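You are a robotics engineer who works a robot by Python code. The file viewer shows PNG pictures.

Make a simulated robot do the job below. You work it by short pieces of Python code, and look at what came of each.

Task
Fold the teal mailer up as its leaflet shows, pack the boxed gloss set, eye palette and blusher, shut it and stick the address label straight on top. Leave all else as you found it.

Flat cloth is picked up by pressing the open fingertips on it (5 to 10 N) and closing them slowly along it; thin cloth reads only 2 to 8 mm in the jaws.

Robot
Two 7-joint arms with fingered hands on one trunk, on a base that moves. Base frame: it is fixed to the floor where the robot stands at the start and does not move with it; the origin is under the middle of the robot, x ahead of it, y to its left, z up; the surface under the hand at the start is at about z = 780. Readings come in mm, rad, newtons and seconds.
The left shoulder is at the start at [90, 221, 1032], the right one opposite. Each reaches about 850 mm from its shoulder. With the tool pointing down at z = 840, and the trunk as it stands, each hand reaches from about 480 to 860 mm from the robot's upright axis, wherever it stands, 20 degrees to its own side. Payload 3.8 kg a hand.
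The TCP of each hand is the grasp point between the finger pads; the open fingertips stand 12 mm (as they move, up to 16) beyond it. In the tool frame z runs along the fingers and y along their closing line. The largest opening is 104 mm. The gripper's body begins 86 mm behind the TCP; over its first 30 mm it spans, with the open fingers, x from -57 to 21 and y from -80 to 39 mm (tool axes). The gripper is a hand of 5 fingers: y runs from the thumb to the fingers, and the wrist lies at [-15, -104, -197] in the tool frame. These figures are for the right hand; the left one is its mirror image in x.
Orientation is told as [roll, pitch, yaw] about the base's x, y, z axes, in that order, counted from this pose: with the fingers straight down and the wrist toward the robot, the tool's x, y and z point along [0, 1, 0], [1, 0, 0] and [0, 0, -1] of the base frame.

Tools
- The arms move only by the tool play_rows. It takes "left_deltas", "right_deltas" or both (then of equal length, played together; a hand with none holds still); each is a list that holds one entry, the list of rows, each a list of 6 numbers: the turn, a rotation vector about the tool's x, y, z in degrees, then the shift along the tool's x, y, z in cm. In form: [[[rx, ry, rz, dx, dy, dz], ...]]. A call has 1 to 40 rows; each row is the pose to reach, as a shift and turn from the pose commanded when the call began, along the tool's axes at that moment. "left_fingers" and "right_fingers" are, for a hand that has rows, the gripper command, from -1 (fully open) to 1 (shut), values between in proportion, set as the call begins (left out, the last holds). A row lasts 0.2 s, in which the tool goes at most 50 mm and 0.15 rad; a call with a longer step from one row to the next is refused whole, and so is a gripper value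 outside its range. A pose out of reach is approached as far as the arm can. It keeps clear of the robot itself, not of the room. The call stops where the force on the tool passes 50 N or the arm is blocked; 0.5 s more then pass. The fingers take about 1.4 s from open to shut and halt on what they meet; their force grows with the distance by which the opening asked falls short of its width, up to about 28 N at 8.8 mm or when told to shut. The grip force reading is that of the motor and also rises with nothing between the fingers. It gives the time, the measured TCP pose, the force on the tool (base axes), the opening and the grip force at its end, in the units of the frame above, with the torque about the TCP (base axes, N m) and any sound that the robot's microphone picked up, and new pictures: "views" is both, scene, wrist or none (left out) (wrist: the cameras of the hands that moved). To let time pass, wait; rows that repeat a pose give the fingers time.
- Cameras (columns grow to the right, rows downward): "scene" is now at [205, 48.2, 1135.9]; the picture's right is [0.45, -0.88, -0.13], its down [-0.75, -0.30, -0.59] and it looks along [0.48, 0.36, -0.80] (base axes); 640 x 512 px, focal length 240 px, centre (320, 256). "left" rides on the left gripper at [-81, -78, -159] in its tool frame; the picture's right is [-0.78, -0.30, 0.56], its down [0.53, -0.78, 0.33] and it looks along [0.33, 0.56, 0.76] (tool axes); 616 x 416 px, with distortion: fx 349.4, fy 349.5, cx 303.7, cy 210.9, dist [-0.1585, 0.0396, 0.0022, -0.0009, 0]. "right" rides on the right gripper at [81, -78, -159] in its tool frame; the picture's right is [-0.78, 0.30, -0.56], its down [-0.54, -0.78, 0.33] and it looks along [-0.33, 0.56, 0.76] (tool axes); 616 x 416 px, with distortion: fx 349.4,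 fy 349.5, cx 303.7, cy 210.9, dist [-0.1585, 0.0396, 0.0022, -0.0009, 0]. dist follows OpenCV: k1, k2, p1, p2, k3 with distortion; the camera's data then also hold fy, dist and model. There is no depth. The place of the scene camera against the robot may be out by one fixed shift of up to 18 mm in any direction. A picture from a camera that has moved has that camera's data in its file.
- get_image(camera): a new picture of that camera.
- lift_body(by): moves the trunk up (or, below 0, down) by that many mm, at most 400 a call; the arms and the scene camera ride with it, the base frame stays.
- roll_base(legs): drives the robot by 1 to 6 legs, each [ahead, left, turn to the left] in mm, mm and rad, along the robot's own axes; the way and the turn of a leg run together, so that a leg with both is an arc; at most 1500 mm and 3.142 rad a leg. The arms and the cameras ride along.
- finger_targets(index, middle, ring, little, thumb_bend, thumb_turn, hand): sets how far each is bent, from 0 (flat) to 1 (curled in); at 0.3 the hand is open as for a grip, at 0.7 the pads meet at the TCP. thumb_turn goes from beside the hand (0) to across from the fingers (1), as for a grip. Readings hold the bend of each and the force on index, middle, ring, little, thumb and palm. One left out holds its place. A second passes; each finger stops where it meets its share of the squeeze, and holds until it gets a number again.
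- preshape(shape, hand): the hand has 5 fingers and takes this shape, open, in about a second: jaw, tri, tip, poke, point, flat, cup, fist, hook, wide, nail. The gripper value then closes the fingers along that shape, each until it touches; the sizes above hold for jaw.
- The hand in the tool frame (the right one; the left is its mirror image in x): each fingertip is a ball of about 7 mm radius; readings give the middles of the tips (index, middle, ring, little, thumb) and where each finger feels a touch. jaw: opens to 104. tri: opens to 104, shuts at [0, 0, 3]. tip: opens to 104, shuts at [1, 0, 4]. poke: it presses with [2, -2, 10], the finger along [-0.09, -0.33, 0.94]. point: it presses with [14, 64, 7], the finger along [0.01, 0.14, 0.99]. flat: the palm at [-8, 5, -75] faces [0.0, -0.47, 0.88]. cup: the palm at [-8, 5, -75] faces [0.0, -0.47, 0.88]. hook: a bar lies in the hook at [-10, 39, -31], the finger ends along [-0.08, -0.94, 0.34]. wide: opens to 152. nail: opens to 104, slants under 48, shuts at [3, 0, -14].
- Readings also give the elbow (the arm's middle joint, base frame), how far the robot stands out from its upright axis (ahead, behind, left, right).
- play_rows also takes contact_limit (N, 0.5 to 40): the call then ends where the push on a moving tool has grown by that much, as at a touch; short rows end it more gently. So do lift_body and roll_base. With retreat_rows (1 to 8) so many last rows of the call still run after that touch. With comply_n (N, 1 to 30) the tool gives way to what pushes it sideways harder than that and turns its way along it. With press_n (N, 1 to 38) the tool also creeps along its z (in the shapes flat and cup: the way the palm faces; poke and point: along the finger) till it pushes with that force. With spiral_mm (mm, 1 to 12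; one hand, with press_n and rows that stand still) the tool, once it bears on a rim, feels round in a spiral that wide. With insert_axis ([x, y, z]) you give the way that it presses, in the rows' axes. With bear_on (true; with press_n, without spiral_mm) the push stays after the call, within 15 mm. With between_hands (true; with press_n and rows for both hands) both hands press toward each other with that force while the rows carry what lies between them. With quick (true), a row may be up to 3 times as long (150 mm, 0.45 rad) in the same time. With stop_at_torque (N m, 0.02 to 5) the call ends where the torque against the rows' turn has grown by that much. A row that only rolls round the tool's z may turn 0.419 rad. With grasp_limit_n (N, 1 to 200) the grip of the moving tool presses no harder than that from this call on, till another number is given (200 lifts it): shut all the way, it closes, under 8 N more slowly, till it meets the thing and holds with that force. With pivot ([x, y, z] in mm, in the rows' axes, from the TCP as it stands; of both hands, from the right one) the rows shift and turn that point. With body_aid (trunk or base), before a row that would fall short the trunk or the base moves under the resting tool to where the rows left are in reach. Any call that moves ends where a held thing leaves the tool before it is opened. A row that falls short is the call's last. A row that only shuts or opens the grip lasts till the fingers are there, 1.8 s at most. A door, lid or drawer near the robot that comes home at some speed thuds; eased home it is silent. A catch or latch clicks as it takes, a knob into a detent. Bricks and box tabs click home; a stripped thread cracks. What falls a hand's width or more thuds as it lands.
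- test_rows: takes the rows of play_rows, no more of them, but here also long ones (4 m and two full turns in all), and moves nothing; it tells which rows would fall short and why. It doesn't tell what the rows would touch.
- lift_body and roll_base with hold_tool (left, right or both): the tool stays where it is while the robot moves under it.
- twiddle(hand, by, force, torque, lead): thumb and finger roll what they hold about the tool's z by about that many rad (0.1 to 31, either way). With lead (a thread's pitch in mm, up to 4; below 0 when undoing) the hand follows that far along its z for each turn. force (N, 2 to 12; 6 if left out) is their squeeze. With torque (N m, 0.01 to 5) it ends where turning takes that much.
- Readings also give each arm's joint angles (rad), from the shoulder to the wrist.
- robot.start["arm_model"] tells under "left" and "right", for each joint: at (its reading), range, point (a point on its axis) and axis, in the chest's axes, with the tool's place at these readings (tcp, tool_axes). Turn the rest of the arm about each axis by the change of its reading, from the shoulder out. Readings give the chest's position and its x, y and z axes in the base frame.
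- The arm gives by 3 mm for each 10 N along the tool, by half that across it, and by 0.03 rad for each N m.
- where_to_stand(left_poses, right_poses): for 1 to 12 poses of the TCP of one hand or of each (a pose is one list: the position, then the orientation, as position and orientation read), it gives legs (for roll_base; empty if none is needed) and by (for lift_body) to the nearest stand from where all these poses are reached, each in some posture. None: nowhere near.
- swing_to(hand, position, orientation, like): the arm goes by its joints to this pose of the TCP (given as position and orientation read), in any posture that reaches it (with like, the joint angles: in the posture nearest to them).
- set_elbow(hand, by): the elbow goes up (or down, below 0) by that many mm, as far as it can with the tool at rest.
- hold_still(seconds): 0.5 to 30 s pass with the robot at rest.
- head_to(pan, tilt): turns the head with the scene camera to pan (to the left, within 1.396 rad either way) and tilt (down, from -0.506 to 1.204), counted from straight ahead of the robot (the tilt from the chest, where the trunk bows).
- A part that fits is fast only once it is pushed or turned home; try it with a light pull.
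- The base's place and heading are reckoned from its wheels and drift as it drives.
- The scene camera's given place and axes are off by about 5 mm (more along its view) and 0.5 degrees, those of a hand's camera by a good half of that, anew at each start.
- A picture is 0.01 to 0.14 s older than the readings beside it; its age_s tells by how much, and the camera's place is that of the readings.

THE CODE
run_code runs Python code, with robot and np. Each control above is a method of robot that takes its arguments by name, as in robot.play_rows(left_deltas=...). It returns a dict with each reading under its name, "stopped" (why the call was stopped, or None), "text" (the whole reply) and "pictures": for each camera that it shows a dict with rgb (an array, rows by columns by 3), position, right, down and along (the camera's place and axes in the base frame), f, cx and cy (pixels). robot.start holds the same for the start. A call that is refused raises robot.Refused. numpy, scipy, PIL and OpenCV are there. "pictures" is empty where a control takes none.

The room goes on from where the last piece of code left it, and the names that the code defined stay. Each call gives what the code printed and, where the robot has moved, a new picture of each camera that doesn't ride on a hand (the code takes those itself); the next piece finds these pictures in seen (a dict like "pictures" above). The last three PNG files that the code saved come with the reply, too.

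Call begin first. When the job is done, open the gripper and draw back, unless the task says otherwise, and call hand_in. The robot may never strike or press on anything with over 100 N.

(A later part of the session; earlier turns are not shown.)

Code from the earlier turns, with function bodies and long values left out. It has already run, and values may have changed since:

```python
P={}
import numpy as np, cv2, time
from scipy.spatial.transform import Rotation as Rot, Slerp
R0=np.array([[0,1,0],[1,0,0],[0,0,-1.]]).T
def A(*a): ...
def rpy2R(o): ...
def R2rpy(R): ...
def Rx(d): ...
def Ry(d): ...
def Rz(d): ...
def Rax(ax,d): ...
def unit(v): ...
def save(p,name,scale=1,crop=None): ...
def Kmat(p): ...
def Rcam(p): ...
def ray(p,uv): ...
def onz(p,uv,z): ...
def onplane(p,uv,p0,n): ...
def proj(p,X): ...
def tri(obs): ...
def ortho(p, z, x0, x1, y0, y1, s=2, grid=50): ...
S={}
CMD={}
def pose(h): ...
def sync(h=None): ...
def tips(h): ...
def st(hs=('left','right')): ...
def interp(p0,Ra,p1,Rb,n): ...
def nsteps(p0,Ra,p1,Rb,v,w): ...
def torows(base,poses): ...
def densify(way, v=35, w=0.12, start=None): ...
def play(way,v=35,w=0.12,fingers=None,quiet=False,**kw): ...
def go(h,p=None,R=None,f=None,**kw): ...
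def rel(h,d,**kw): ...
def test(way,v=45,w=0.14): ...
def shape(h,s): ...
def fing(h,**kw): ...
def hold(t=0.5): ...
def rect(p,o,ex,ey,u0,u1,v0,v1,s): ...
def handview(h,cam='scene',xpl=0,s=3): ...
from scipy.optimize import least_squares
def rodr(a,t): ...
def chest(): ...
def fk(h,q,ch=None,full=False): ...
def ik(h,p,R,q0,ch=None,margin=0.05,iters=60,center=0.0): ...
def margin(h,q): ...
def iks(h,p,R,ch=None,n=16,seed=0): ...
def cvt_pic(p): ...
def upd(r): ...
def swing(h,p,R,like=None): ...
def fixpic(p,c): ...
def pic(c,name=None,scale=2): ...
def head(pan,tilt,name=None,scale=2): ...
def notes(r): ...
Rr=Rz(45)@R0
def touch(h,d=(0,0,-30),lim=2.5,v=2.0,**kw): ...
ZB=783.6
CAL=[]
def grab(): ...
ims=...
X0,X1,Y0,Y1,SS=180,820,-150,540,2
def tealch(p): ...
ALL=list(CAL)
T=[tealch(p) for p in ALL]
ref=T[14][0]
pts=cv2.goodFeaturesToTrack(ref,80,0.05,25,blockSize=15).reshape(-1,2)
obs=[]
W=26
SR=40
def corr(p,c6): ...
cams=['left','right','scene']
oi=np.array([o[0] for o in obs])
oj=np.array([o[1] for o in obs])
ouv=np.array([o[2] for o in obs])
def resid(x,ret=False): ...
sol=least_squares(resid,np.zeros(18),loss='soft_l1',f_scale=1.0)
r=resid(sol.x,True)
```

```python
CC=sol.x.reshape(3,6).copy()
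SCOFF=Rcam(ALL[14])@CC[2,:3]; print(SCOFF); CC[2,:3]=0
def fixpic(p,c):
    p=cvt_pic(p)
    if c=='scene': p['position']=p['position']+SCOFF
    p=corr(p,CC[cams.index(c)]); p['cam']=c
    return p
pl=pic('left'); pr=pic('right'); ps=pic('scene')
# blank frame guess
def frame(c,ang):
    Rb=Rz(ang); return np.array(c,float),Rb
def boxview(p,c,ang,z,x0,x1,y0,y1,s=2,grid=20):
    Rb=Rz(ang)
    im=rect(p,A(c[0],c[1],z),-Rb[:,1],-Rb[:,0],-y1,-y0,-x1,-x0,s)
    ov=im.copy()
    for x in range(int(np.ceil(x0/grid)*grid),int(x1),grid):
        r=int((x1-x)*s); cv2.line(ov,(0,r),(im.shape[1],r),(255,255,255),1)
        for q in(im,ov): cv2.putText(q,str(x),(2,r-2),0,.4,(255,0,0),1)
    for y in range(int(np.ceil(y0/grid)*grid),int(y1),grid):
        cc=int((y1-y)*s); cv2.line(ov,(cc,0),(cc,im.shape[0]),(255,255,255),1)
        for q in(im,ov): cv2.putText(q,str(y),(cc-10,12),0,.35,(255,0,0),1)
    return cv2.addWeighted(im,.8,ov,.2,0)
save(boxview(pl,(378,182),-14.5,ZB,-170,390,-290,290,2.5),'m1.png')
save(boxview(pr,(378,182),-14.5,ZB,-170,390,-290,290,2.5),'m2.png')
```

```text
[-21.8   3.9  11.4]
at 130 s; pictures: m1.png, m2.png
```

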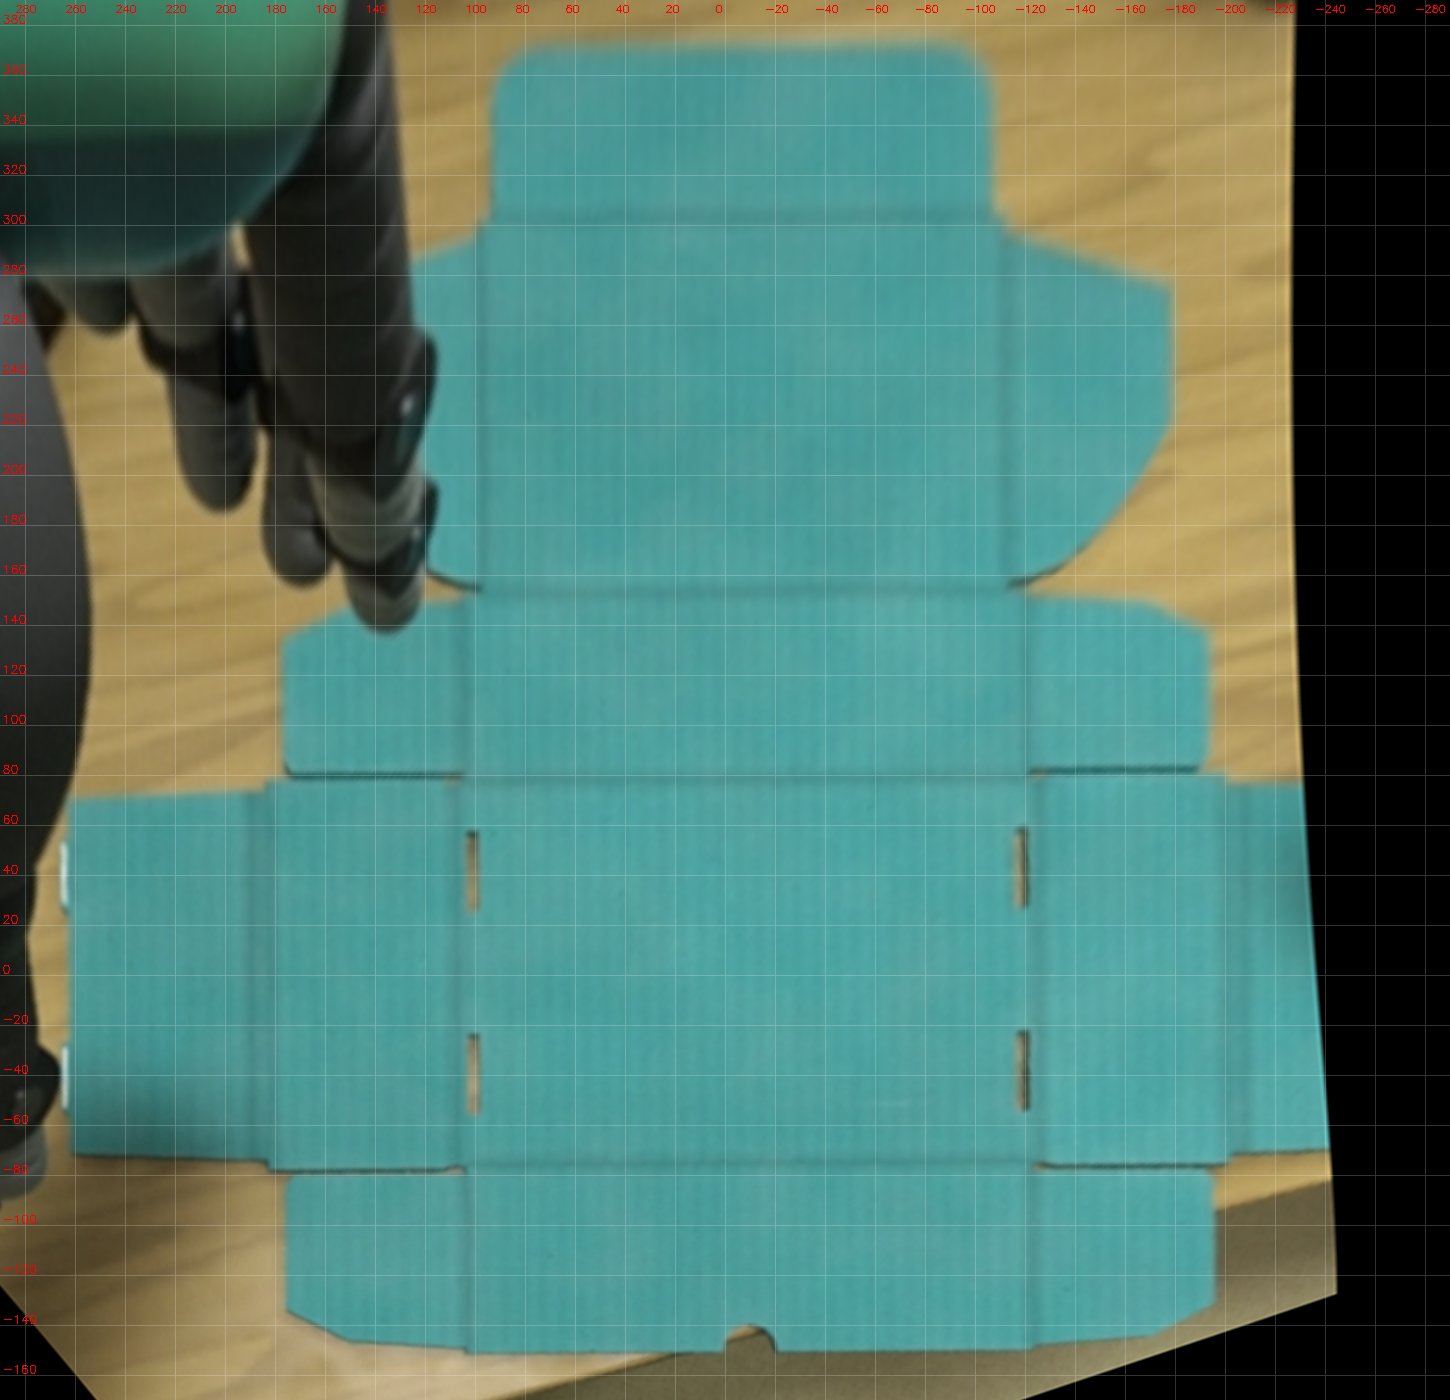

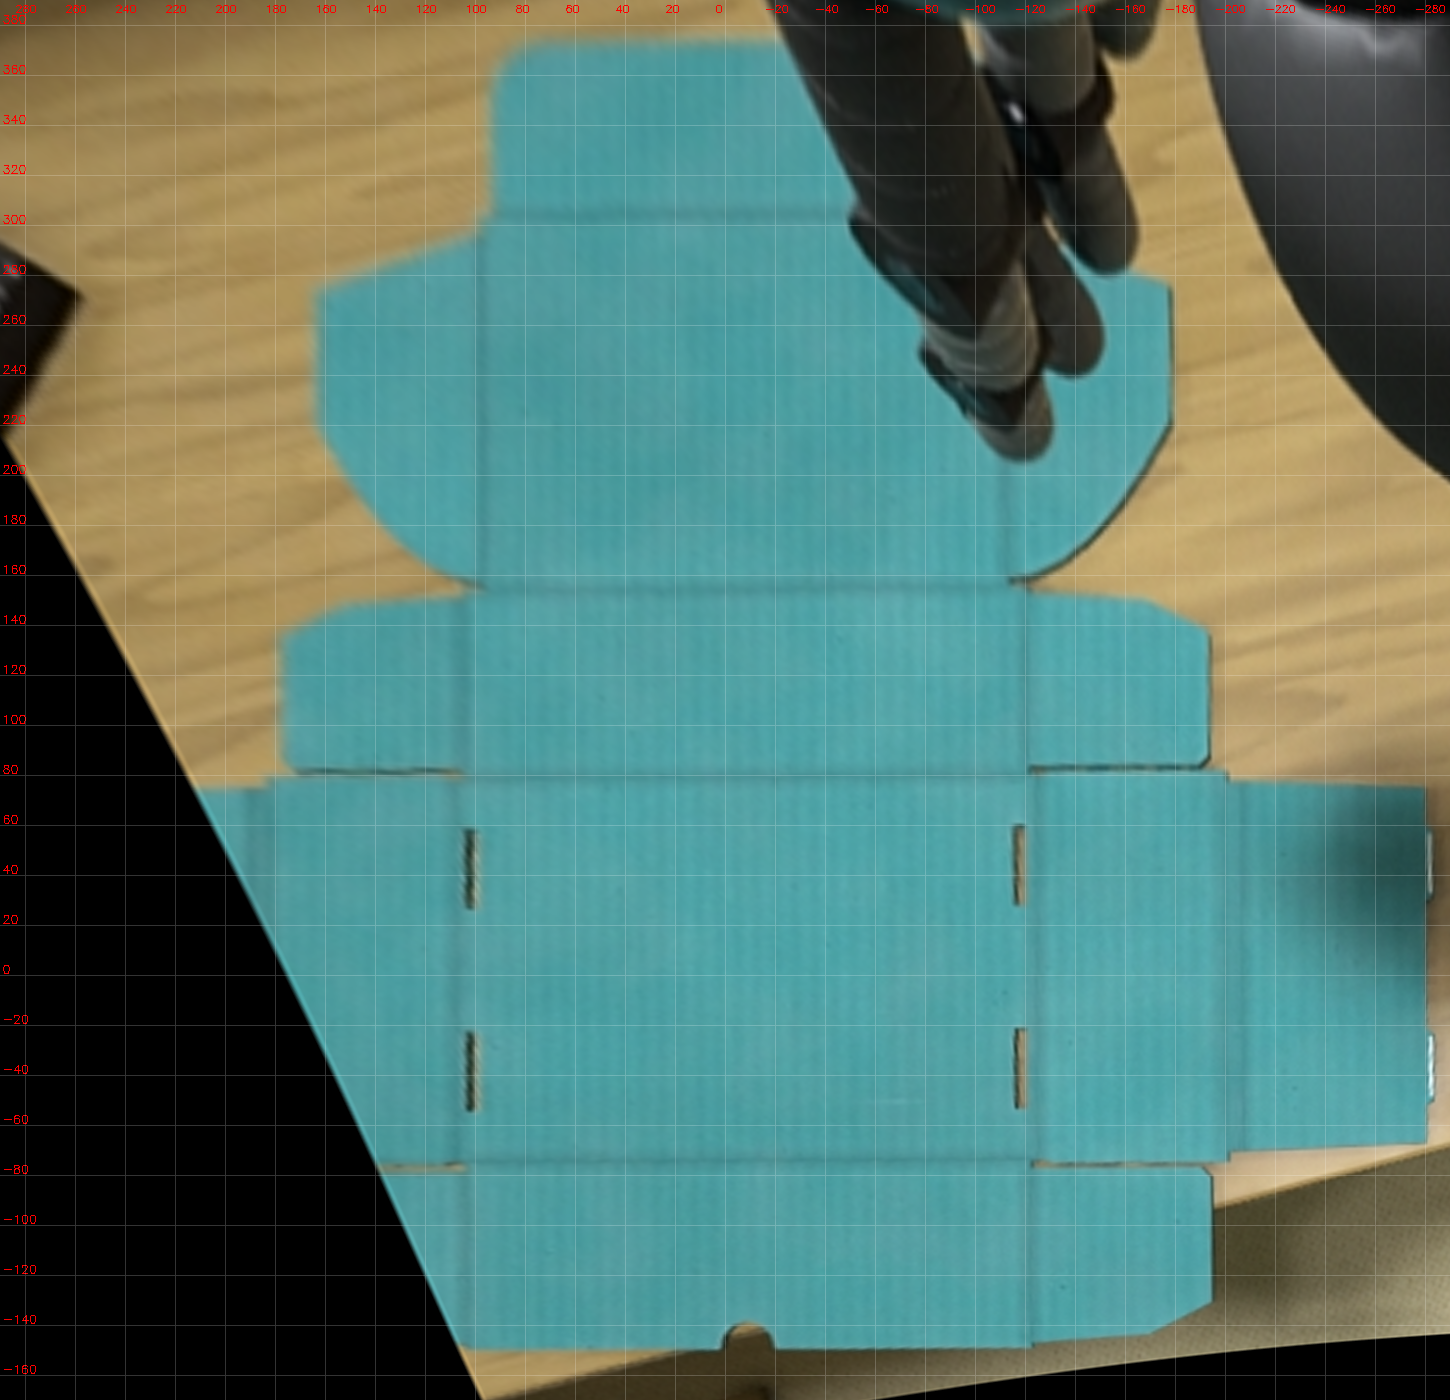

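```python
lib5=r'''
def fine(h,p,R=None,tol=0.8,n=2):
    p=np.array(p,float)
    for i in range(n):
        pm,Rm=pose(h); Rt=CMD[h][1] if R is None else R
        if np.linalg.norm(pm-p)<tol and Rot.from_matrix(Rm.T@Rt).magnitude()<0.012: break
        CMD[h]=(pm,Rm); go(h,p,Rt)
    CMD[h]=(pose(h)[0],CMD[h][1])
# ---- box model (box frame: x away, y left, z up; z=0 at the board's top face)
PAN={
 'base':(None,None,None,[(-77,-116.5),(77,-116.5),(77,116.5),(-77,116.5)]),
 'front':('base',(-77,0),(0,1),[(-77,-112.5),(-152,-112.5),(-152,-10),(-142,0),(-152,10),(-152,112.5),(-77,112.5)]),
 'back':('base',(77,0),(0,-1),[(77,-112.5),(152,-112.5),(152,112.5),(77,112.5)]),
 'lid':('back',(152,0),(0,-1),[(152,-105),(302,-105),(302,105),(152,105)]),
 'flap':('lid',(302,0),(0,-1),[(302,-100),(353,-100),(366,-95),(371,-82),(371,82),(366,95),(353,100),(302,100)]),
}
for s,n in((1,'L'),(-1,'R')):
    PAN['fe'+n]=('front',(0,112.5*s),(s,0),[(-79,112.5*s),(-79,181*s),(-83,185.5*s),(-134,185.5*s),(-146,160*s),(-150,112.5*s)])
    PAN['be'+n]=('back',(0,112.5*s),(s,0),[(79,112.5*s),(79,181*s),(83,185.5*s),(134,185.5*s),(146,160*s),(150,112.5*s)])
    PAN['w'+n]=('lid',(0,105*s),(s,0),[(154,105*s),(157,118*s),(168,135*s),(190,154*s),(218,171*s),(272,171*s),(294,105*s)])
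    PAN['s'+n]=('base',(0,116.5*s),(s,0),[(-77,116.5*s),(-77,192*s),(77,192*s),(77,116.5*s)])
    PAN['t'+n]=('s'+n,(0,192*s),(s,0),[(-74,192*s),(-74,199*s),(74,199*s),(74,192*s)])
    PAN['i'+n]=('t'+n,(0,199*s),(s,0),[(-74,199*s),(-71,271.5*s),(71,271.5*s),(74,199*s)])
BX=dict(x=377.7,y=172.8,a=-14.2,**{k:0. for k in PAN if k!='base'})
def panT(k,B=None):
    B=B or BX
    if k=='base':
        R=Rz(B['a'])@Ry(B.get('pitch',0))@Rx(B.get('roll',0)); return R,A(B['x'],B['y'],ZB+B.get('z',0))
    par,pt,ax,_=PAN[k]; R,t=panT(par,B); Ri=rodr(A(ax[0],ax[1],0),np.radians(B[k])); c=A(pt[0],pt[1],0)
    return R@Ri,t+R@(c-Ri@c)
def pw(k,x,y,z=0,B=None):
    R,t=panT(k,B); return R@A(x,y,z)+t
def bw(x,y,z=0): return pw('base',x,y,z)
def overlay(p,name=None,scale=2,B=None,crop=None,keys=None):
    im=cv2.resize(np.ascontiguousarray(p['rgb']).astype(np.uint8),None,fx=scale,fy=scale,interpolation=cv2.INTER_CUBIC)
    for k in (keys or PAN):
        R,t=panT(k,B); V=np.array([[x,y,0] for x,y in PAN[k][3]])@R.T+t
        for a,b in zip(V,np.roll(V,-1,0)):
            uv=(proj(p,a+(b-a)*np.linspace(0,1,8)[:,None])+.5)*scale-.5
            if np.abs(uv).max()<4000: cv2.polylines(im,[np.round(uv*4).astype(np.int32)],False,(255,60,0),1,cv2.LINE_AA,2)
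    if crop is not None: im=im[int(crop[1]*scale):int(crop[3]*scale),int(crop[0]*scale):int(crop[2]*scale)]
    if name: save(im,name+'.png')
    return im
'''
open('lib5.py','w').write(lib5); exec(lib5)
shape('left','poke'); shape('right','poke')
RL,RR=Rz(-45)@R0,Rz(45)@R0
play({'left':[(bw(0,85,70),RL),(bw(0,85,22),RL)],'right':[(bw(0,-85,70),RR),(bw(0,-85,22),RR)]}); st()
for h in('left','right'): touch(h,(0,0,-20),lim=3); st(h); print(tips(h)[0])
p0={h:pose(h)[0] for h in('left','right')}
c0=A(BX['x'],BX['y'],0); c1=A(355,160,0)
way={h:[(c0+(c1-c0)*t+Rz(14.2*t)@(p0[h]-c0),None) for t in np.linspace(0,1,13)] for h in p0}
play(way,press_n=5); st()
play({h:[(CMD[h][0]+A(0,0,60),None)] for h in p0})
play({'left':[(A(330,380,1000),RL)],'right':[(A(330,-70,1000),RR)]})
BX.update(x=355,y=160,a=0)
overlay(pic('right'),'w'); overlay(pic('scene'),'s',3,crop=(130,100,510,330))
```

```text
!! left off by 3.7 mm 0.006 rad
L p [395.1 256.5 806.4] rpy [  0.1   0.2 -45.3] F [-0.4 -0.4  0.7] op 0.0 ff [0.0, 0.0, 0.0, 0.1, 0.1, 0.0] q [1.51, 0.9, -1.22, 1.8, 1.33, -1.04, 0.07] elb [ 96.2 568.2 969.8]
R p [359.2  89.7 807.2] rpy [-0.  -0.1 44.6] F [0.  0.1 0.3] op 0.1 ff [0.0, 0.1, 0.0, 0.0, 0.0, 0.0] q [1.51, 0.76, -1.24, 1.91, 1.15, -1.11, 0.34] elb [ 117.2 -267.1  959.9]
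  >> left_touch: [[-5.3, 2.8, 11.0], -, -, -, -]
L p [395.6 255.8 793.9] rpy [  0.1   0.1 -45.3] F [-1.5  0.6  2.3] op 0.0 ff [1.5, 0.0, 0.1, 0.1, 0.1, 0.0] q [1.49, 0.9, -1.23, 1.8, 1.31, -1.02, 0.07] elb [ 97.  567.6 965.4]
STOPPED: stopped in row 9 (left hand): the force on the tool changed by as much as was asked; the commanded pose now lies on the row's line, as far along as the tool got
[394.1 254.8 790.7]
  >> left_touch: [[-4.3, 4.6, 12.0], -, -, -, -] | right_touch: [[5.1, 3.3, 11.8], -, -, -, -]
R p [359.2  90.9 793.4] rpy [-0.  -0.1 44.6] F [-0.7 -0.2  1.4] op 0.1 ff [2.3, 0.0, 0.0, 0.1, 0.0, 0.0] q [1.48, 0.76, -1.25, 1.9, 1.13, -1.09, 0.34] elb [ 113.8 -264.6  957.9]
STOPPED: stopped in row 9 (right hand): the force on the tool changed by as much as was asked; the commanded pose now lies on the row's line, as far along as the tool got
[357.4  93.1 790.5]
  >> left_touch: [[-4.7, 3.2, 11.1], -, -, -, -] | right_touch: [[4.9, 1.6, 9.8], -, -, -, -]
L p [350.9 245.5 793.9] rpy [  0.2  -0.2 -45. ] F [2.4 1.2 7.5] op 0.0 ff [6.7, 0.0, 0.1, 0.0, 0.0, 0.0] q [1.45, 0.98, -1.22, 1.98, 1.24, -1.03, 0.2] elb [ 78.5 580.5 964.5]
R p [356.5  76.5 793.1] rpy [ 0.  -0.4 44.7] F [0.6 2.  5. ] op 0.1 ff [4.4, 0.0, 0.0, 0.0, 0.0, 0.0] q [1.47, 0.8, -1.24, 1.92, 1.15, -1.07, 0.31] elb [ 104.1 -276.3  955. ]
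at 148 s; pictures: scene, w.png, s.png
```

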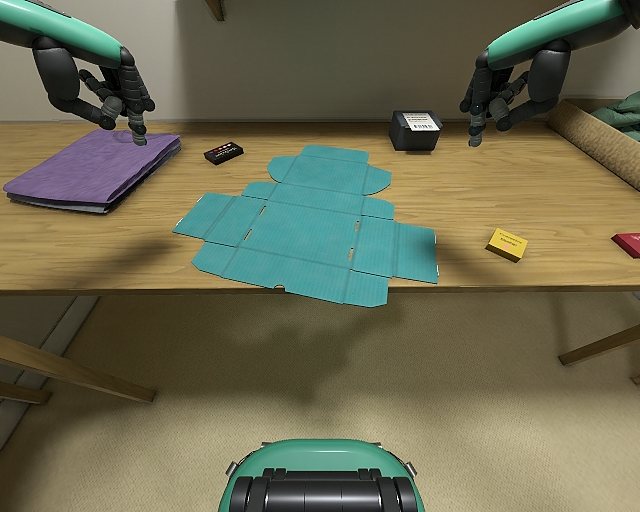

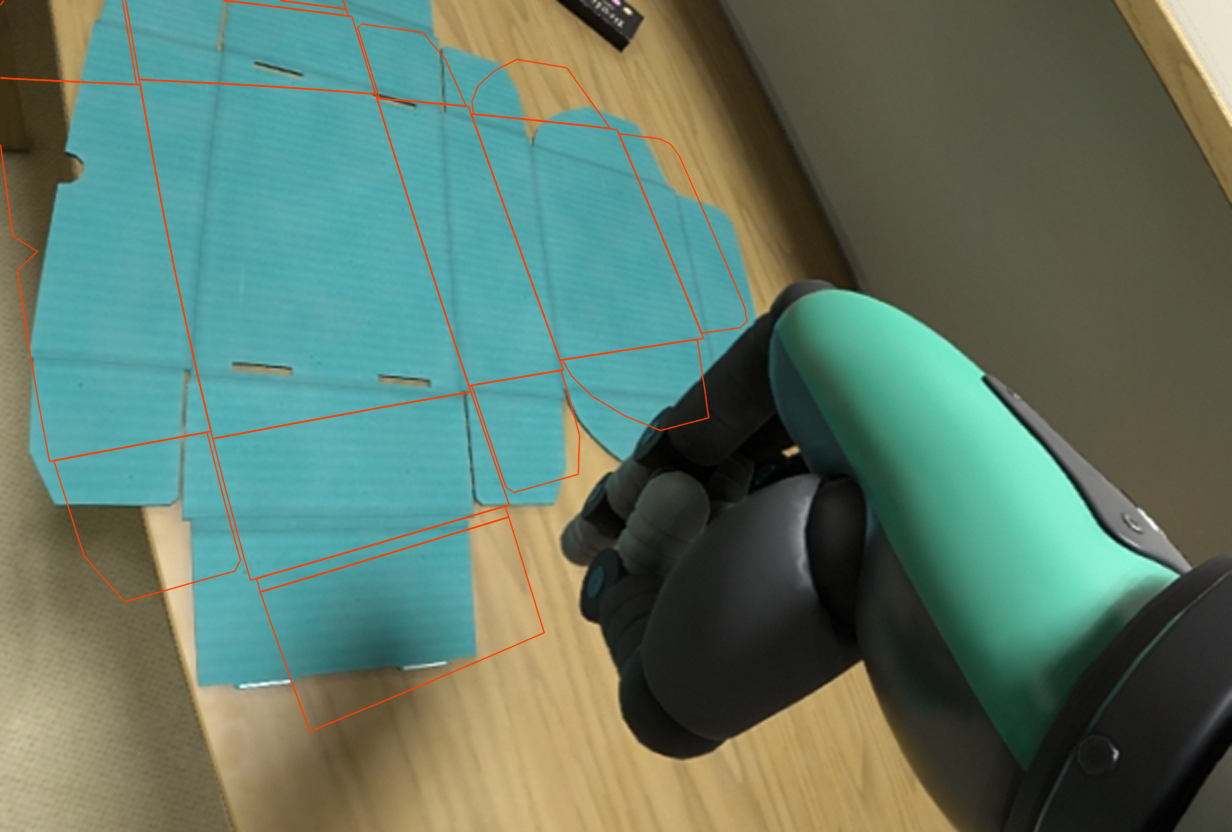

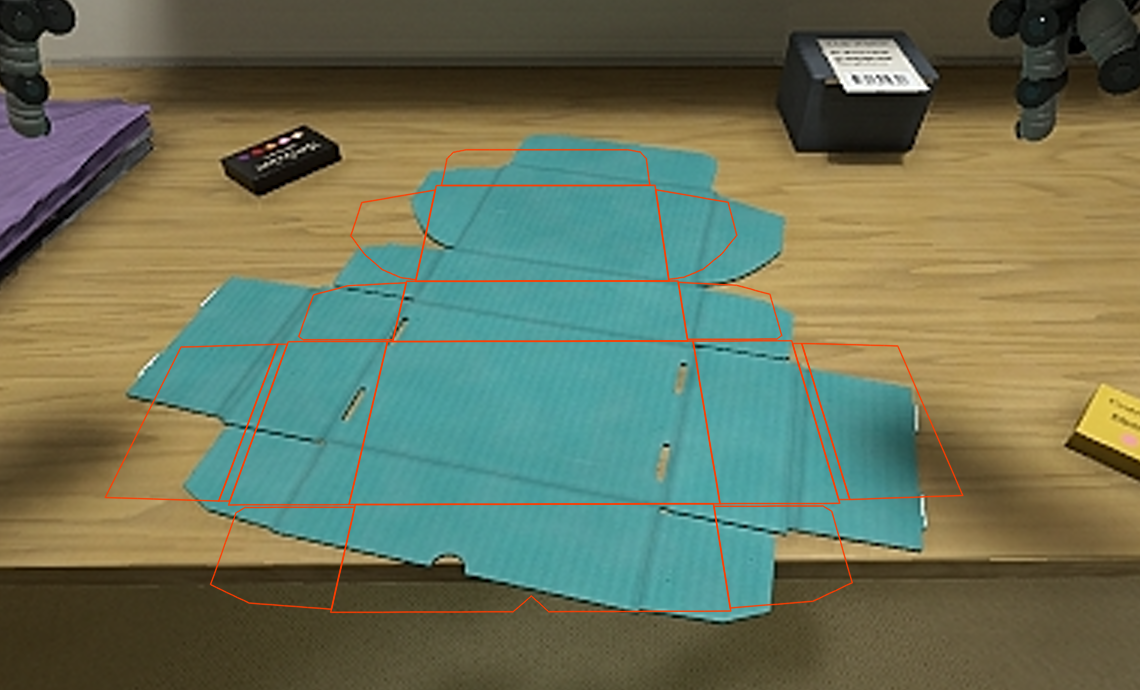

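```python
BX.update(x=377.7,y=172.8,a=-14.2)
shape('left','jaw'); shape('right','jaw')
RL,RR=Rz(-45)@R0,Rz(45)@R0
play({'left':[(bw(0,120,70),Rz(-14)@RL),(bw(0,120,22),Rz(-14)@RL)],'right':[(bw(0,-120,70),Rz(-14)@RR),(bw(0,-120,22),Rz(-14)@RR)]}); st()
for h in('left','right'): touch(h,(0,0,-20),lim=3); st(h)
p0={h:pose(h) for h in('left','right')}
c0=A(BX['x'],BX['y'],0); c1=A(355,160,0)
way={h:[(c0+(c1-c0)*t+Rz(14.2*t)@(p0[h][0]-c0),Rz(14.2*t)@p0[h][1]) for t in np.linspace(0,1,13)] for h in p0}
play(way,press_n=6); st()
play({h:[(CMD[h][0]+A(0,0,60),None)] for h in p0})
play({'left':[(A(330,380,1000),RL)],'right':[(A(330,-70,1000),RR)]})
BX.update(x=355,y=160,a=0)
overlay(pic('right'),'w'); overlay(pic('scene'),'s',3,crop=(130,100,510,330))
```

```text
L p [406.8 287.7 806.7] rpy [ -0.1   0.2 -59.1] F [0.1 0.2 0.1] op 102.1 ff [0.0, 0.1, 0.0, 0.0, 0.0, 0.1] q [1.48, 0.9, -1.14, 1.64, 1.57, -1.11, -0.39] elb [ 92.5 566.9 965.9]
R p [348.6  57.2 805.9] rpy [ 0.   0.3 31.1] F [ 0.8 -0.   0.8] op 95.7 ff [0.1, 0.0, 0.1, 0.0, 0.0, 0.1] q [1.5, 0.85, -1.25, 2.03, 1.02, -1.18, 0.62] elb [  98.5 -289.   964.9]
  >> left_touch: [-, [8.9, 61.7, 11.5], -, -, -]
L p [406.  287.4 794.3] rpy [  0.1   0.1 -59.1] F [-0.2  1.8  1.5] op 103.7 ff [0.0, 1.9, 0.1, 0.0, 0.0, 0.1] q [1.45, 0.9, -1.14, 1.64, 1.56, -1.09, -0.4] elb [ 92.2 570.2 960.8]
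STOPPED: stopped in row 9 (left hand): the force on the tool changed by as much as was asked; the commanded pose now lies on the row's line, as far along as the tool got
  >> left_touch: [-, [9.0, 62.7, 10.0], -, -, -]
R p [348.8  58.6 793.8] rpy [ 0.   0.2 31.1] F [ 0.3  0.3 -1. ] op 95.4 ff [0.0, 0.0, 0.1, 0.0, 0.0, 0.0] q [1.48, 0.85, -1.26, 2.02, 0.99, -1.16, 0.62] elb [  98.8 -288.6  959.8]
STOPPED: stopped in row 8 (right hand): the force on the tool changed by as much as was asked; the commanded pose now lies on the row's line, as far along as the tool got
  >> left_touch: [-, [7.7, 61.0, 10.8], -, -, -] | right_touch: [-, [-8.2, 63.7, 11.0], -, -, -]
L p [355.1 277.6 794.2] rpy [  0.5  -0.9 -44.9] F [2.  0.4 6. ] op 103.0 ff [0.0, 6.7, 0.1, 0.1, 0.1, 0.1] q [1.39, 1.05, -1.15, 1.98, 1.29, -1.0, 0.11] elb [ 55.6 593.4 964.2]
R p [354.5  41.5 794.1] rpy [-0.2 -0.7 45.6] F [0.4 1.  4.8] op 95.8 ff [0.0, 4.7, 0.1, 0.1, 0.0, 0.0] q [1.46, 0.91, -1.23, 1.95, 1.22, -1.04, 0.22] elb [  86.  -299.6  962. ]
  !! left off by 6.5 mm 0.016 rad
  !! right off by 4.2 mm 0.016 rad
at 165 s; pictures: scene, w.png, s.png
```

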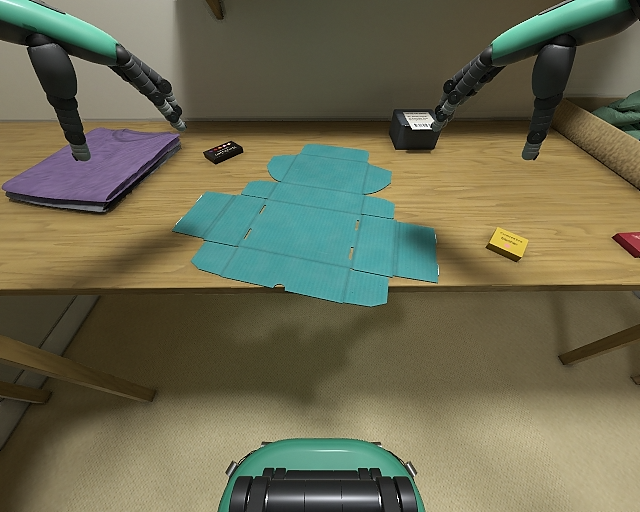

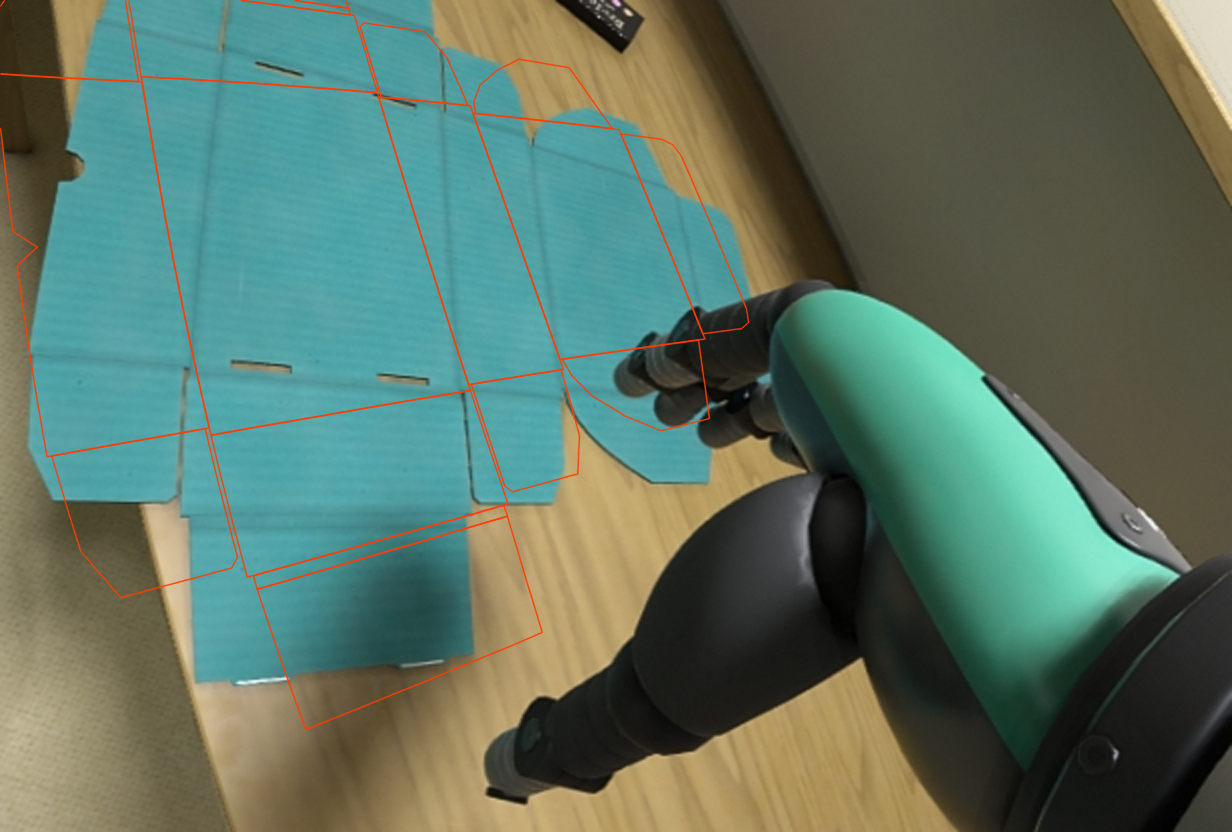

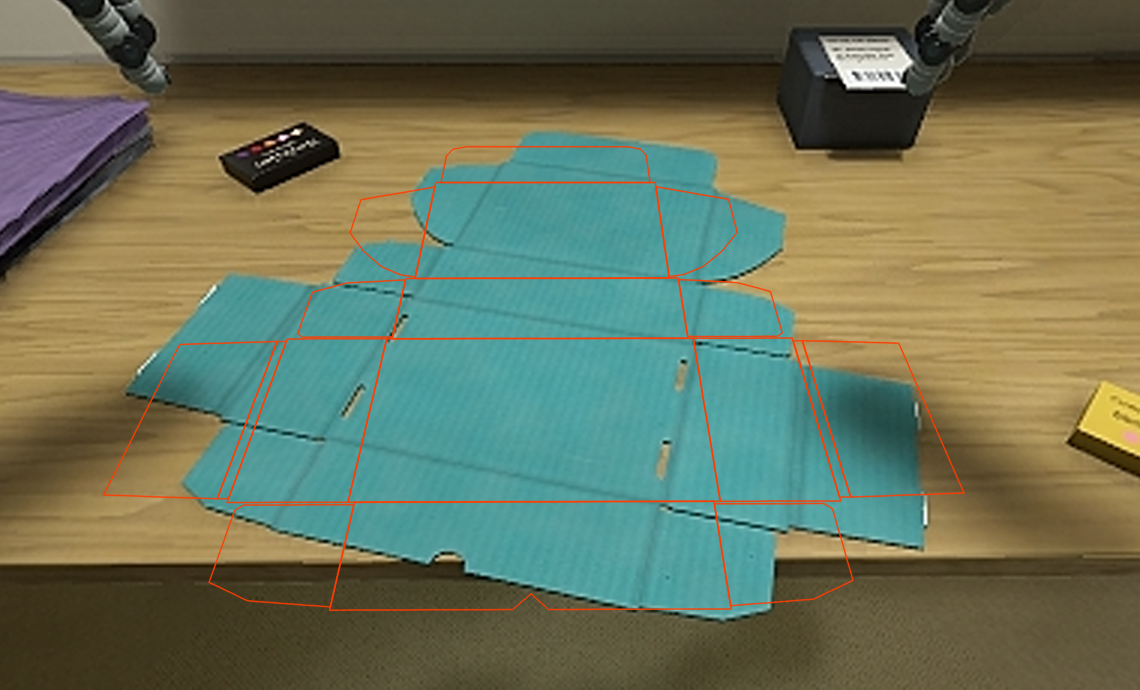

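```python
BX.update(x=377.7,y=172.8,a=-14.2)
shape('left','flat'); shape('right','flat'); hold(1.5); print(S['left_fingertips'],S['right_fingertips'])
def tcp_for(h,tipw,R,i=0,tl=None):
    return np.array(tipw,float)-R@(np.array(S[h+'_fingertips'][i]) if tl is None else np.array(tl,float))
Ra={'left':Rz(-59)@R0,'right':Rz(31)@R0}
way={h:[(tcp_for(h,bw(10,s*90,z),Ra[h],1),Ra[h]) for z in (80,20)] for h,s in(('left',1),('right',-1))}
play(way); st(); print(tips('left'),tips('right'))
for h in('left','right'): touch(h,(0,0,-20),lim=4); hold(0.5); st(h); print(S[h+'_mean force'],tips(h)[1])
pic('scene','s',2)
```

```text
[[-11.0, 93.0, -19.9], [11.2, 105.7, -19.1], [32.3, 97.5, -24.1], [54.8, 75.7, -37.2], [-40.5, 57.1, -47.3]] [[10.4, 95.5, -24.5], [-11.1, 105.8, -20.0], [-32.3, 97.5, -24.3], [-54.4, 72.9, -31.7], [39.4, 57.4, -47.5]]
L p [345.9 344.3 785. ] rpy [ -0.1   0.1 -58.8] F [ 0.6  0.9 -0.4] op 0.2 ff [0.1, 0.0, 0.0, 0.1, 0.0, 0.0] q [1.31, 1.18, -1.06, 1.88, 1.64, -1.03, -0.45] elb [ 26.5 619.5 971.7]
R p [268.4  41.7 783.2] rpy [ 0.1  0.1 31. ] F [ 1.1 -1.1 -0.5] op 0.0 ff [0.0, 0.1, 0.0, 0.1, 0.0, 0.1] q [1.42, 1.05, -1.29, 2.34, 0.91, -1.16, 0.78] elb [  54.4 -324.   959.2]
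[[384.7 259.  804.8]
 [410.3 259.7 804. ]
 [424.1 277.6 808.9]
 [432.1 307.9 822. ]
 [340.9 274.5 832.3]] [[344.9  99.8 807.6]
 [364.8  86.6 803.1]
 [368.6  64.2 807.4]
 [358.9  32.6 814.8]
 [297.4 105.  830.7]]
  >> left_touch: [[-12.3, 93.9, -14.8], [10.3, 107.0, -14.9], -, -, -]
  >> left_touch: [-, [10.3, 106.7, -16.2], -, -, -]
L p [344.8 343.3 766.3] rpy [  0.1  -0.4 -58.9] F [ 0.5 -0.8  2.1] op 0.2 ff [0.0, 2.3, 0.1, 0.1, 0.0, 0.1] q [1.27, 1.18, -1.07, 1.87, 1.63, -0.98, -0.47] elb [ 22.5 614.9 969.3]
[-0.5 -0.1  2. ] [408.5 257.2 787.4]
  >> left_touch: [-, [12.6, 106.6, -14.4], -, -, -] | right_touch: [-, [-10.2, 108.7, -16.1], -, -, -]
  >> left_touch: [-, [10.3, 106.4, -15.0], -, -, -] | right_touch: [-, [-10.4, 106.7, -15.8], -, -, -]
R p [268.9  40.1 765.5] rpy [ 0.1 -0.6 30.9] F [ 0.4 -0.7  3.5] op 0.0 ff [0.0, 3.3, 0.1, 0.1, 0.0, 0.0] q [1.38, 1.06, -1.31, 2.33, 0.84, -1.11, 0.79] elb [  48.8 -328.9  955.6]
[0.3 0.  3. ] [365.7  86.  788.9]
at 178 s; pictures: scene, s.png
```

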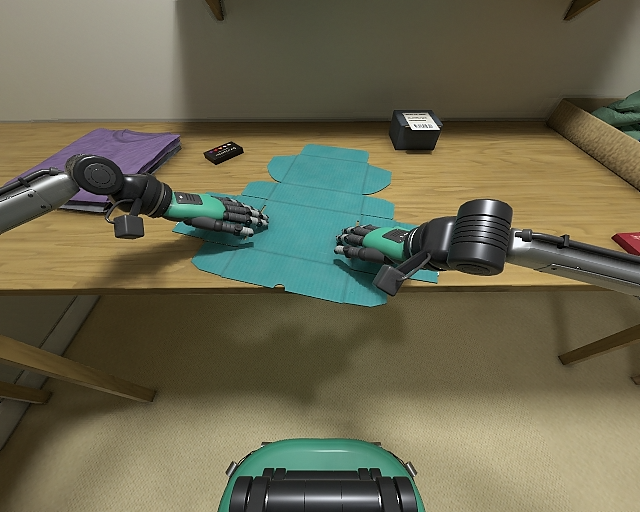

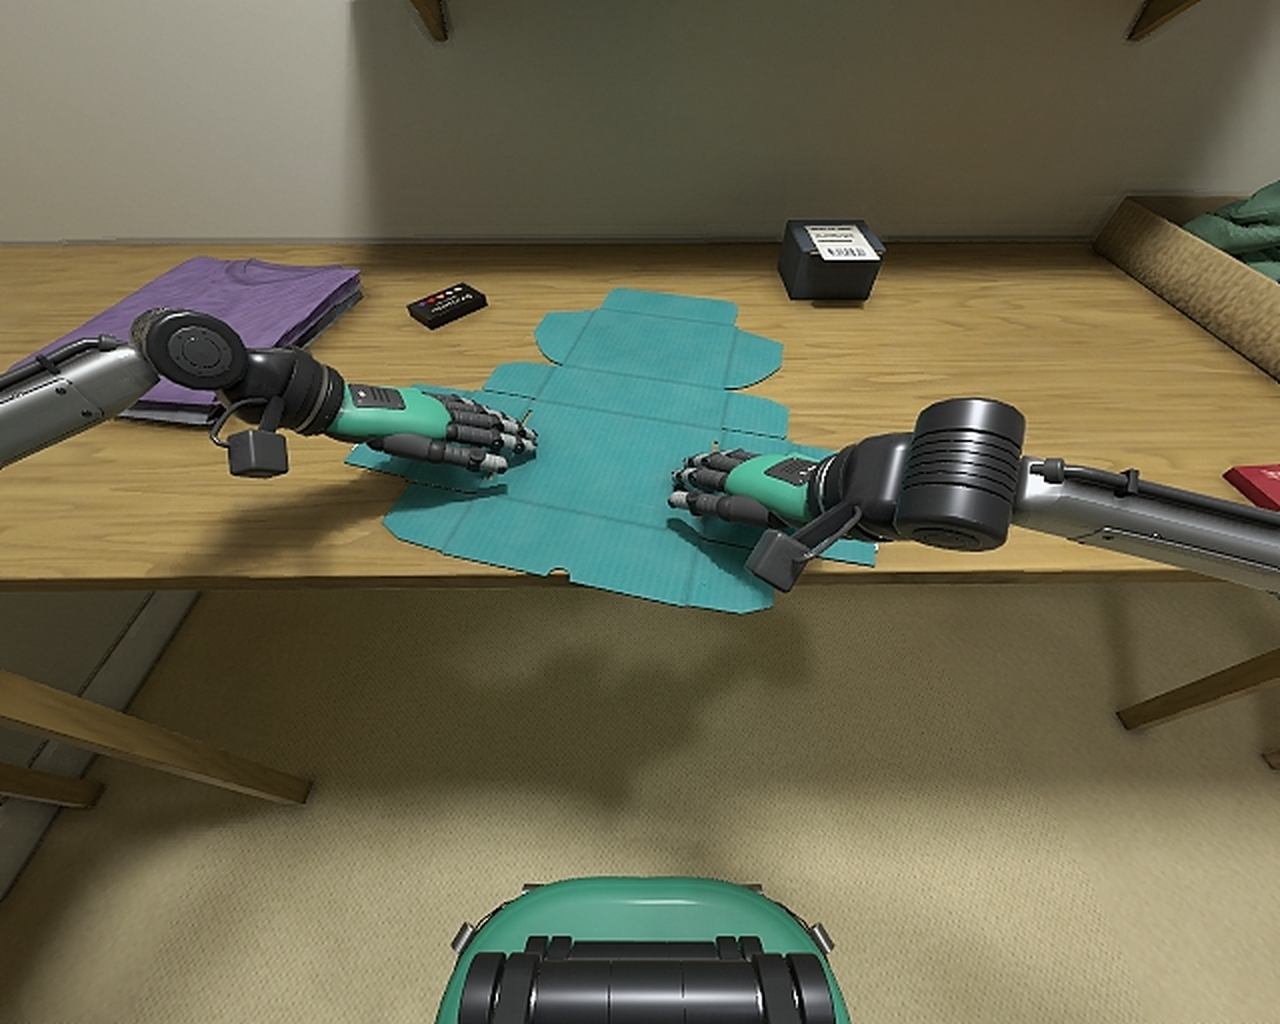

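```python
play({h:[(CMD[h][0]+A(0,0,-1.5),None)] for h in p0}); hold(0.5); st()
p0={h:CMD[h] for h in('left','right')}
c0=A(BX['x'],BX['y'],0); c1=A(355,160,0)
way={h:[(c0+(c1-c0)*t+Rz(14.2*t)@(p0[h][0]-c0),Rz(14.2*t)@p0[h][1]) for t in np.linspace(0,1,13)] for h in p0}
play(way); st()
play({h:[(CMD[h][0]+A(0,0,60),None)] for h in p0})
play({'left':[(A(330,380,1000),RL)],'right':[(A(330,-70,1000),RR)]})
BX.update(x=355,y=160,a=0)
overlay(pic('right'),'w'); overlay(pic('scene'),'s',3,crop=(130,100,510,330))
```

```text
>> left_touch: [-, [11.2, 106.2, -14.4], -, -, -] | right_touch: [-, [-11.2, 107.5, -15.1], -, -, -]
  >> left_touch: [-, [10.5, 106.4, -14.9], -, -, -] | right_touch: [-, [-11.6, 106.8, -14.7], -, -, -]
L p [345.1 343.3 766.5] rpy [  0.   -0.9 -58.8] F [ 0.9 -0.8  4.2] op 0.2 ff [0.1, 4.2, 0.1, 0.0, 0.1, 0.0] q [1.27, 1.18, -1.07, 1.88, 1.63, -0.97, -0.47] elb [ 21.1 618.2 965.5]
R p [267.8  41.1 765.1] rpy [-0.1 -1.3 30.8] F [-0.6 -0.3  5.6] op 0.0 ff [0.0, 6.2, 0.0, 0.1, 0.1, 0.1] q [1.37, 1.06, -1.31, 2.34, 0.83, -1.11, 0.8] elb [  50.3 -331.2  957.4]
  >> left_touch: [-, [11.2, 106.3, -13.9], -, -, -] | right_touch: [-, [-10.5, 105.3, -13.2], -, -, -]
L p [283.5 316.4 766.3] rpy [  0.   -1.1 -44.6] F [1.9 0.5 2.9] op 0.2 ff [0.1, 3.5, 0.0, 0.0, 0.0, 0.1] q [1.2, 1.34, -1.09, 2.24, 1.28, -0.86, 0.12] elb [-17.1 633.4 980.5]
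R p [279.9   7.8 766.6] rpy [-0.  -1.7 45.5] F [-1.2  1.4  6.1] op 0.0 ff [0.0, 6.6, 0.1, 0.0, 0.1, 0.0] q [1.38, 1.19, -1.29, 2.24, 1.15, -0.9, 0.3] elb [  20.  -344.9  975.1]
at 185 s; pictures: scene, w.png, s.png
```

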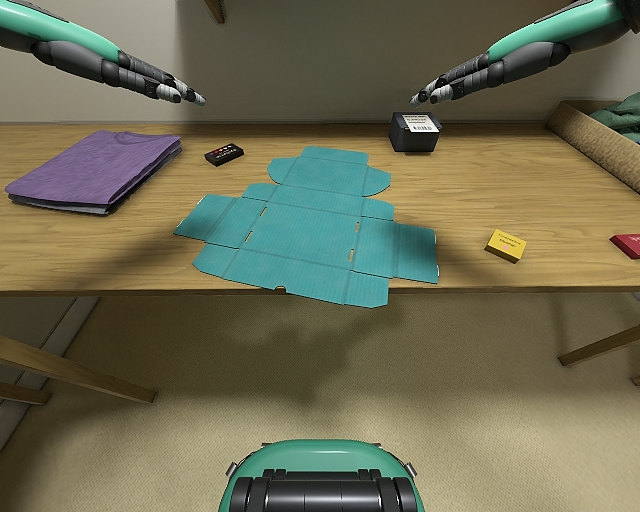

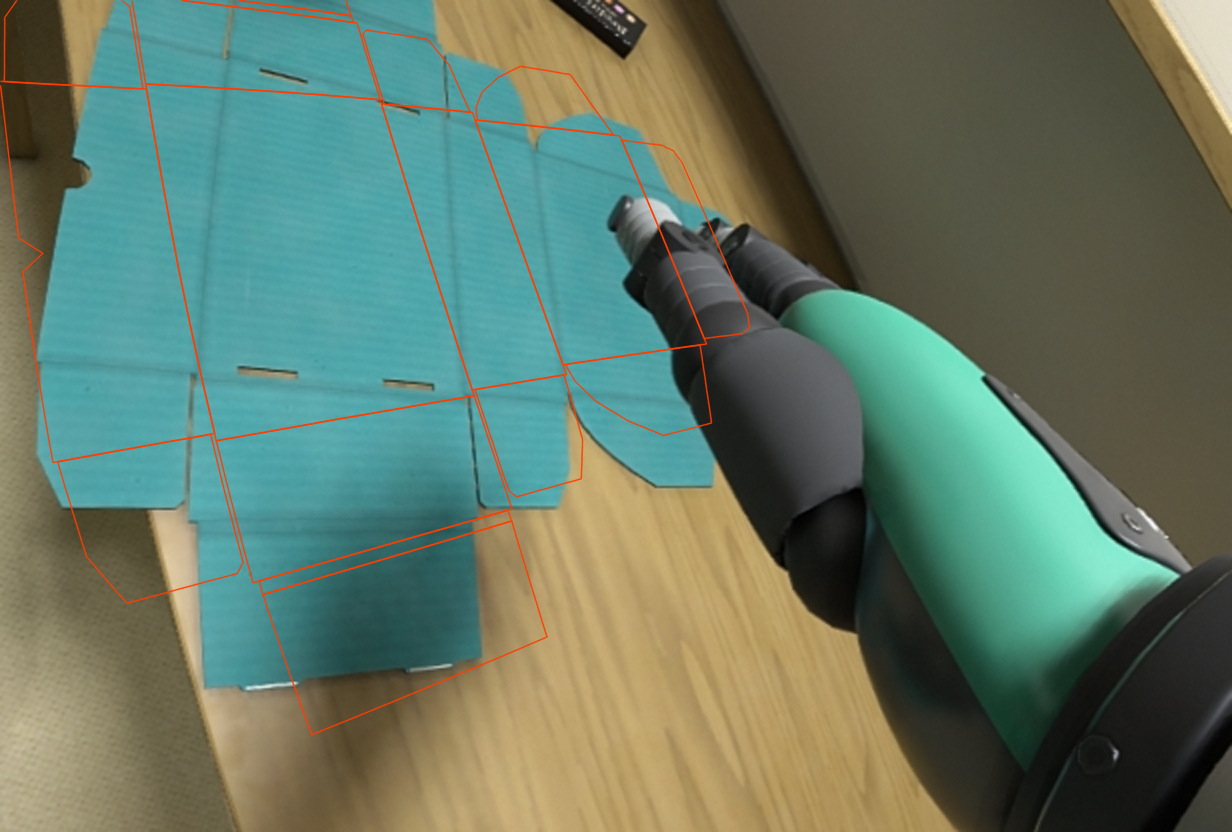

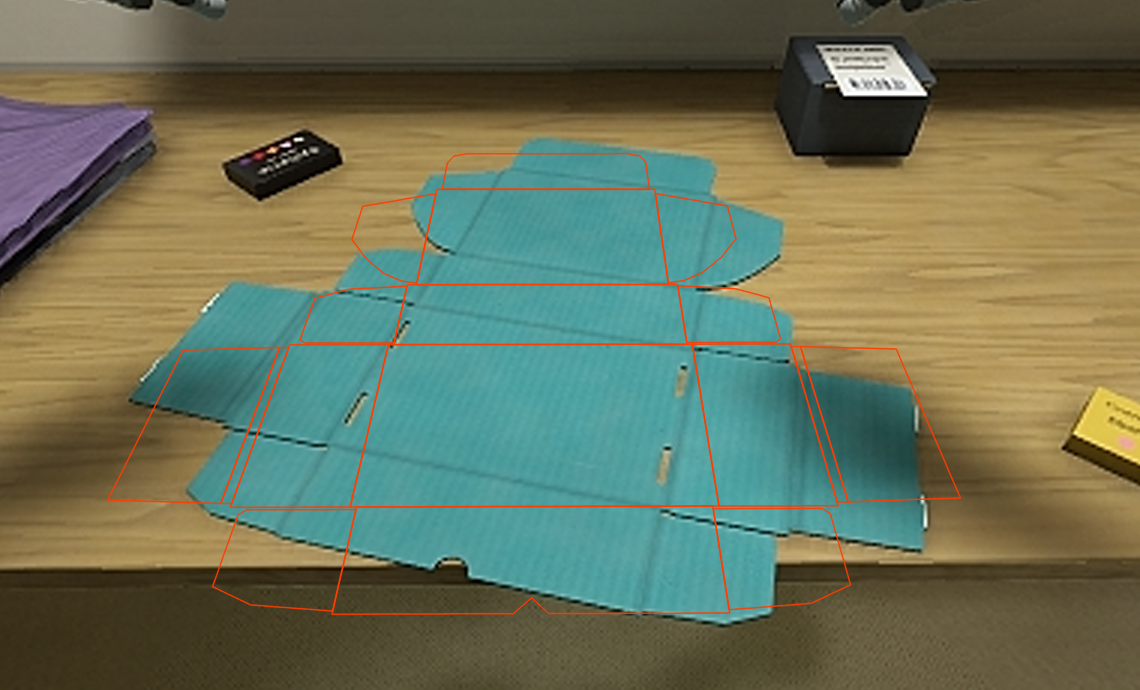

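```python
BX.update(x=377.7,y=172.8,a=-14.2)
def fitbox(pics,keys,B=None,panels=None,verbose=True,sig=2.0):
    pass
shape('left','poke')
shape('right','nail'); go('right',f=0.2); hold(1); print(S['right_fingertips'],S['right_bend'])
fing('right',index=0.0); hold(1); print(S['right_fingertips'],S['right_bend'])
Rt=Rz(10)@R0
way=[(tcp_for('right',bw(-200,-90,60),Rt,4),Rt),(tcp_for('right',bw(-175,-85,-15),Rt,4),Rt),(tcp_for('right',bw(-143,-80,-15),Rt,4),Rt),(tcp_for('right',bw(-85,-60,62),Rt,4),Rt)]
print([w[0] for w in way]); print(test({'right':way}))
go('right',A(400,-30,1000),Rz(75)@R0)
head(-0.3,0.3)
save(handview('right'),'hv.png')
head(0,0.6); overlay(pic('scene'),'s',3,crop=(130,100,510,330))
```

```text
[[1.0, 28.3, -13.9], [-9.4, -3.8, -47.0], [-24.9, -6.9, -55.9], [-37.2, -7.9, -62.4], [0.9, -29.2, -15.4]] [0.63, 0.93, 0.95, 0.96, 0.42, 1.0]
[[9.5, 80.0, -14.7], [-9.4, -3.8, -47.0], [-24.9, -6.9, -55.9], [-37.2, -7.9, -62.4], [0.9, -29.2, -15.4]] [0.16, 0.93, 0.95, 0.96, 0.42, 1.0]
[array([190.6, 138.8, 828.2]), array([216.1, 137.5, 753.2]), array([248.4, 134.5, 753.2]), array([309.5, 139.7, 830.2])]
every row is in reach
right fingertips at the last pose, as now bent (base frame): [[324.0, 267.0, 843.0], [257.0, 213.0, 875.0], [262.0, 197.0, 883.0], [266.0, 186.0, 890.0], [230.0, 211.0, 843.0]]
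at 196 s; pictures: scene, hv.png, s.png
```

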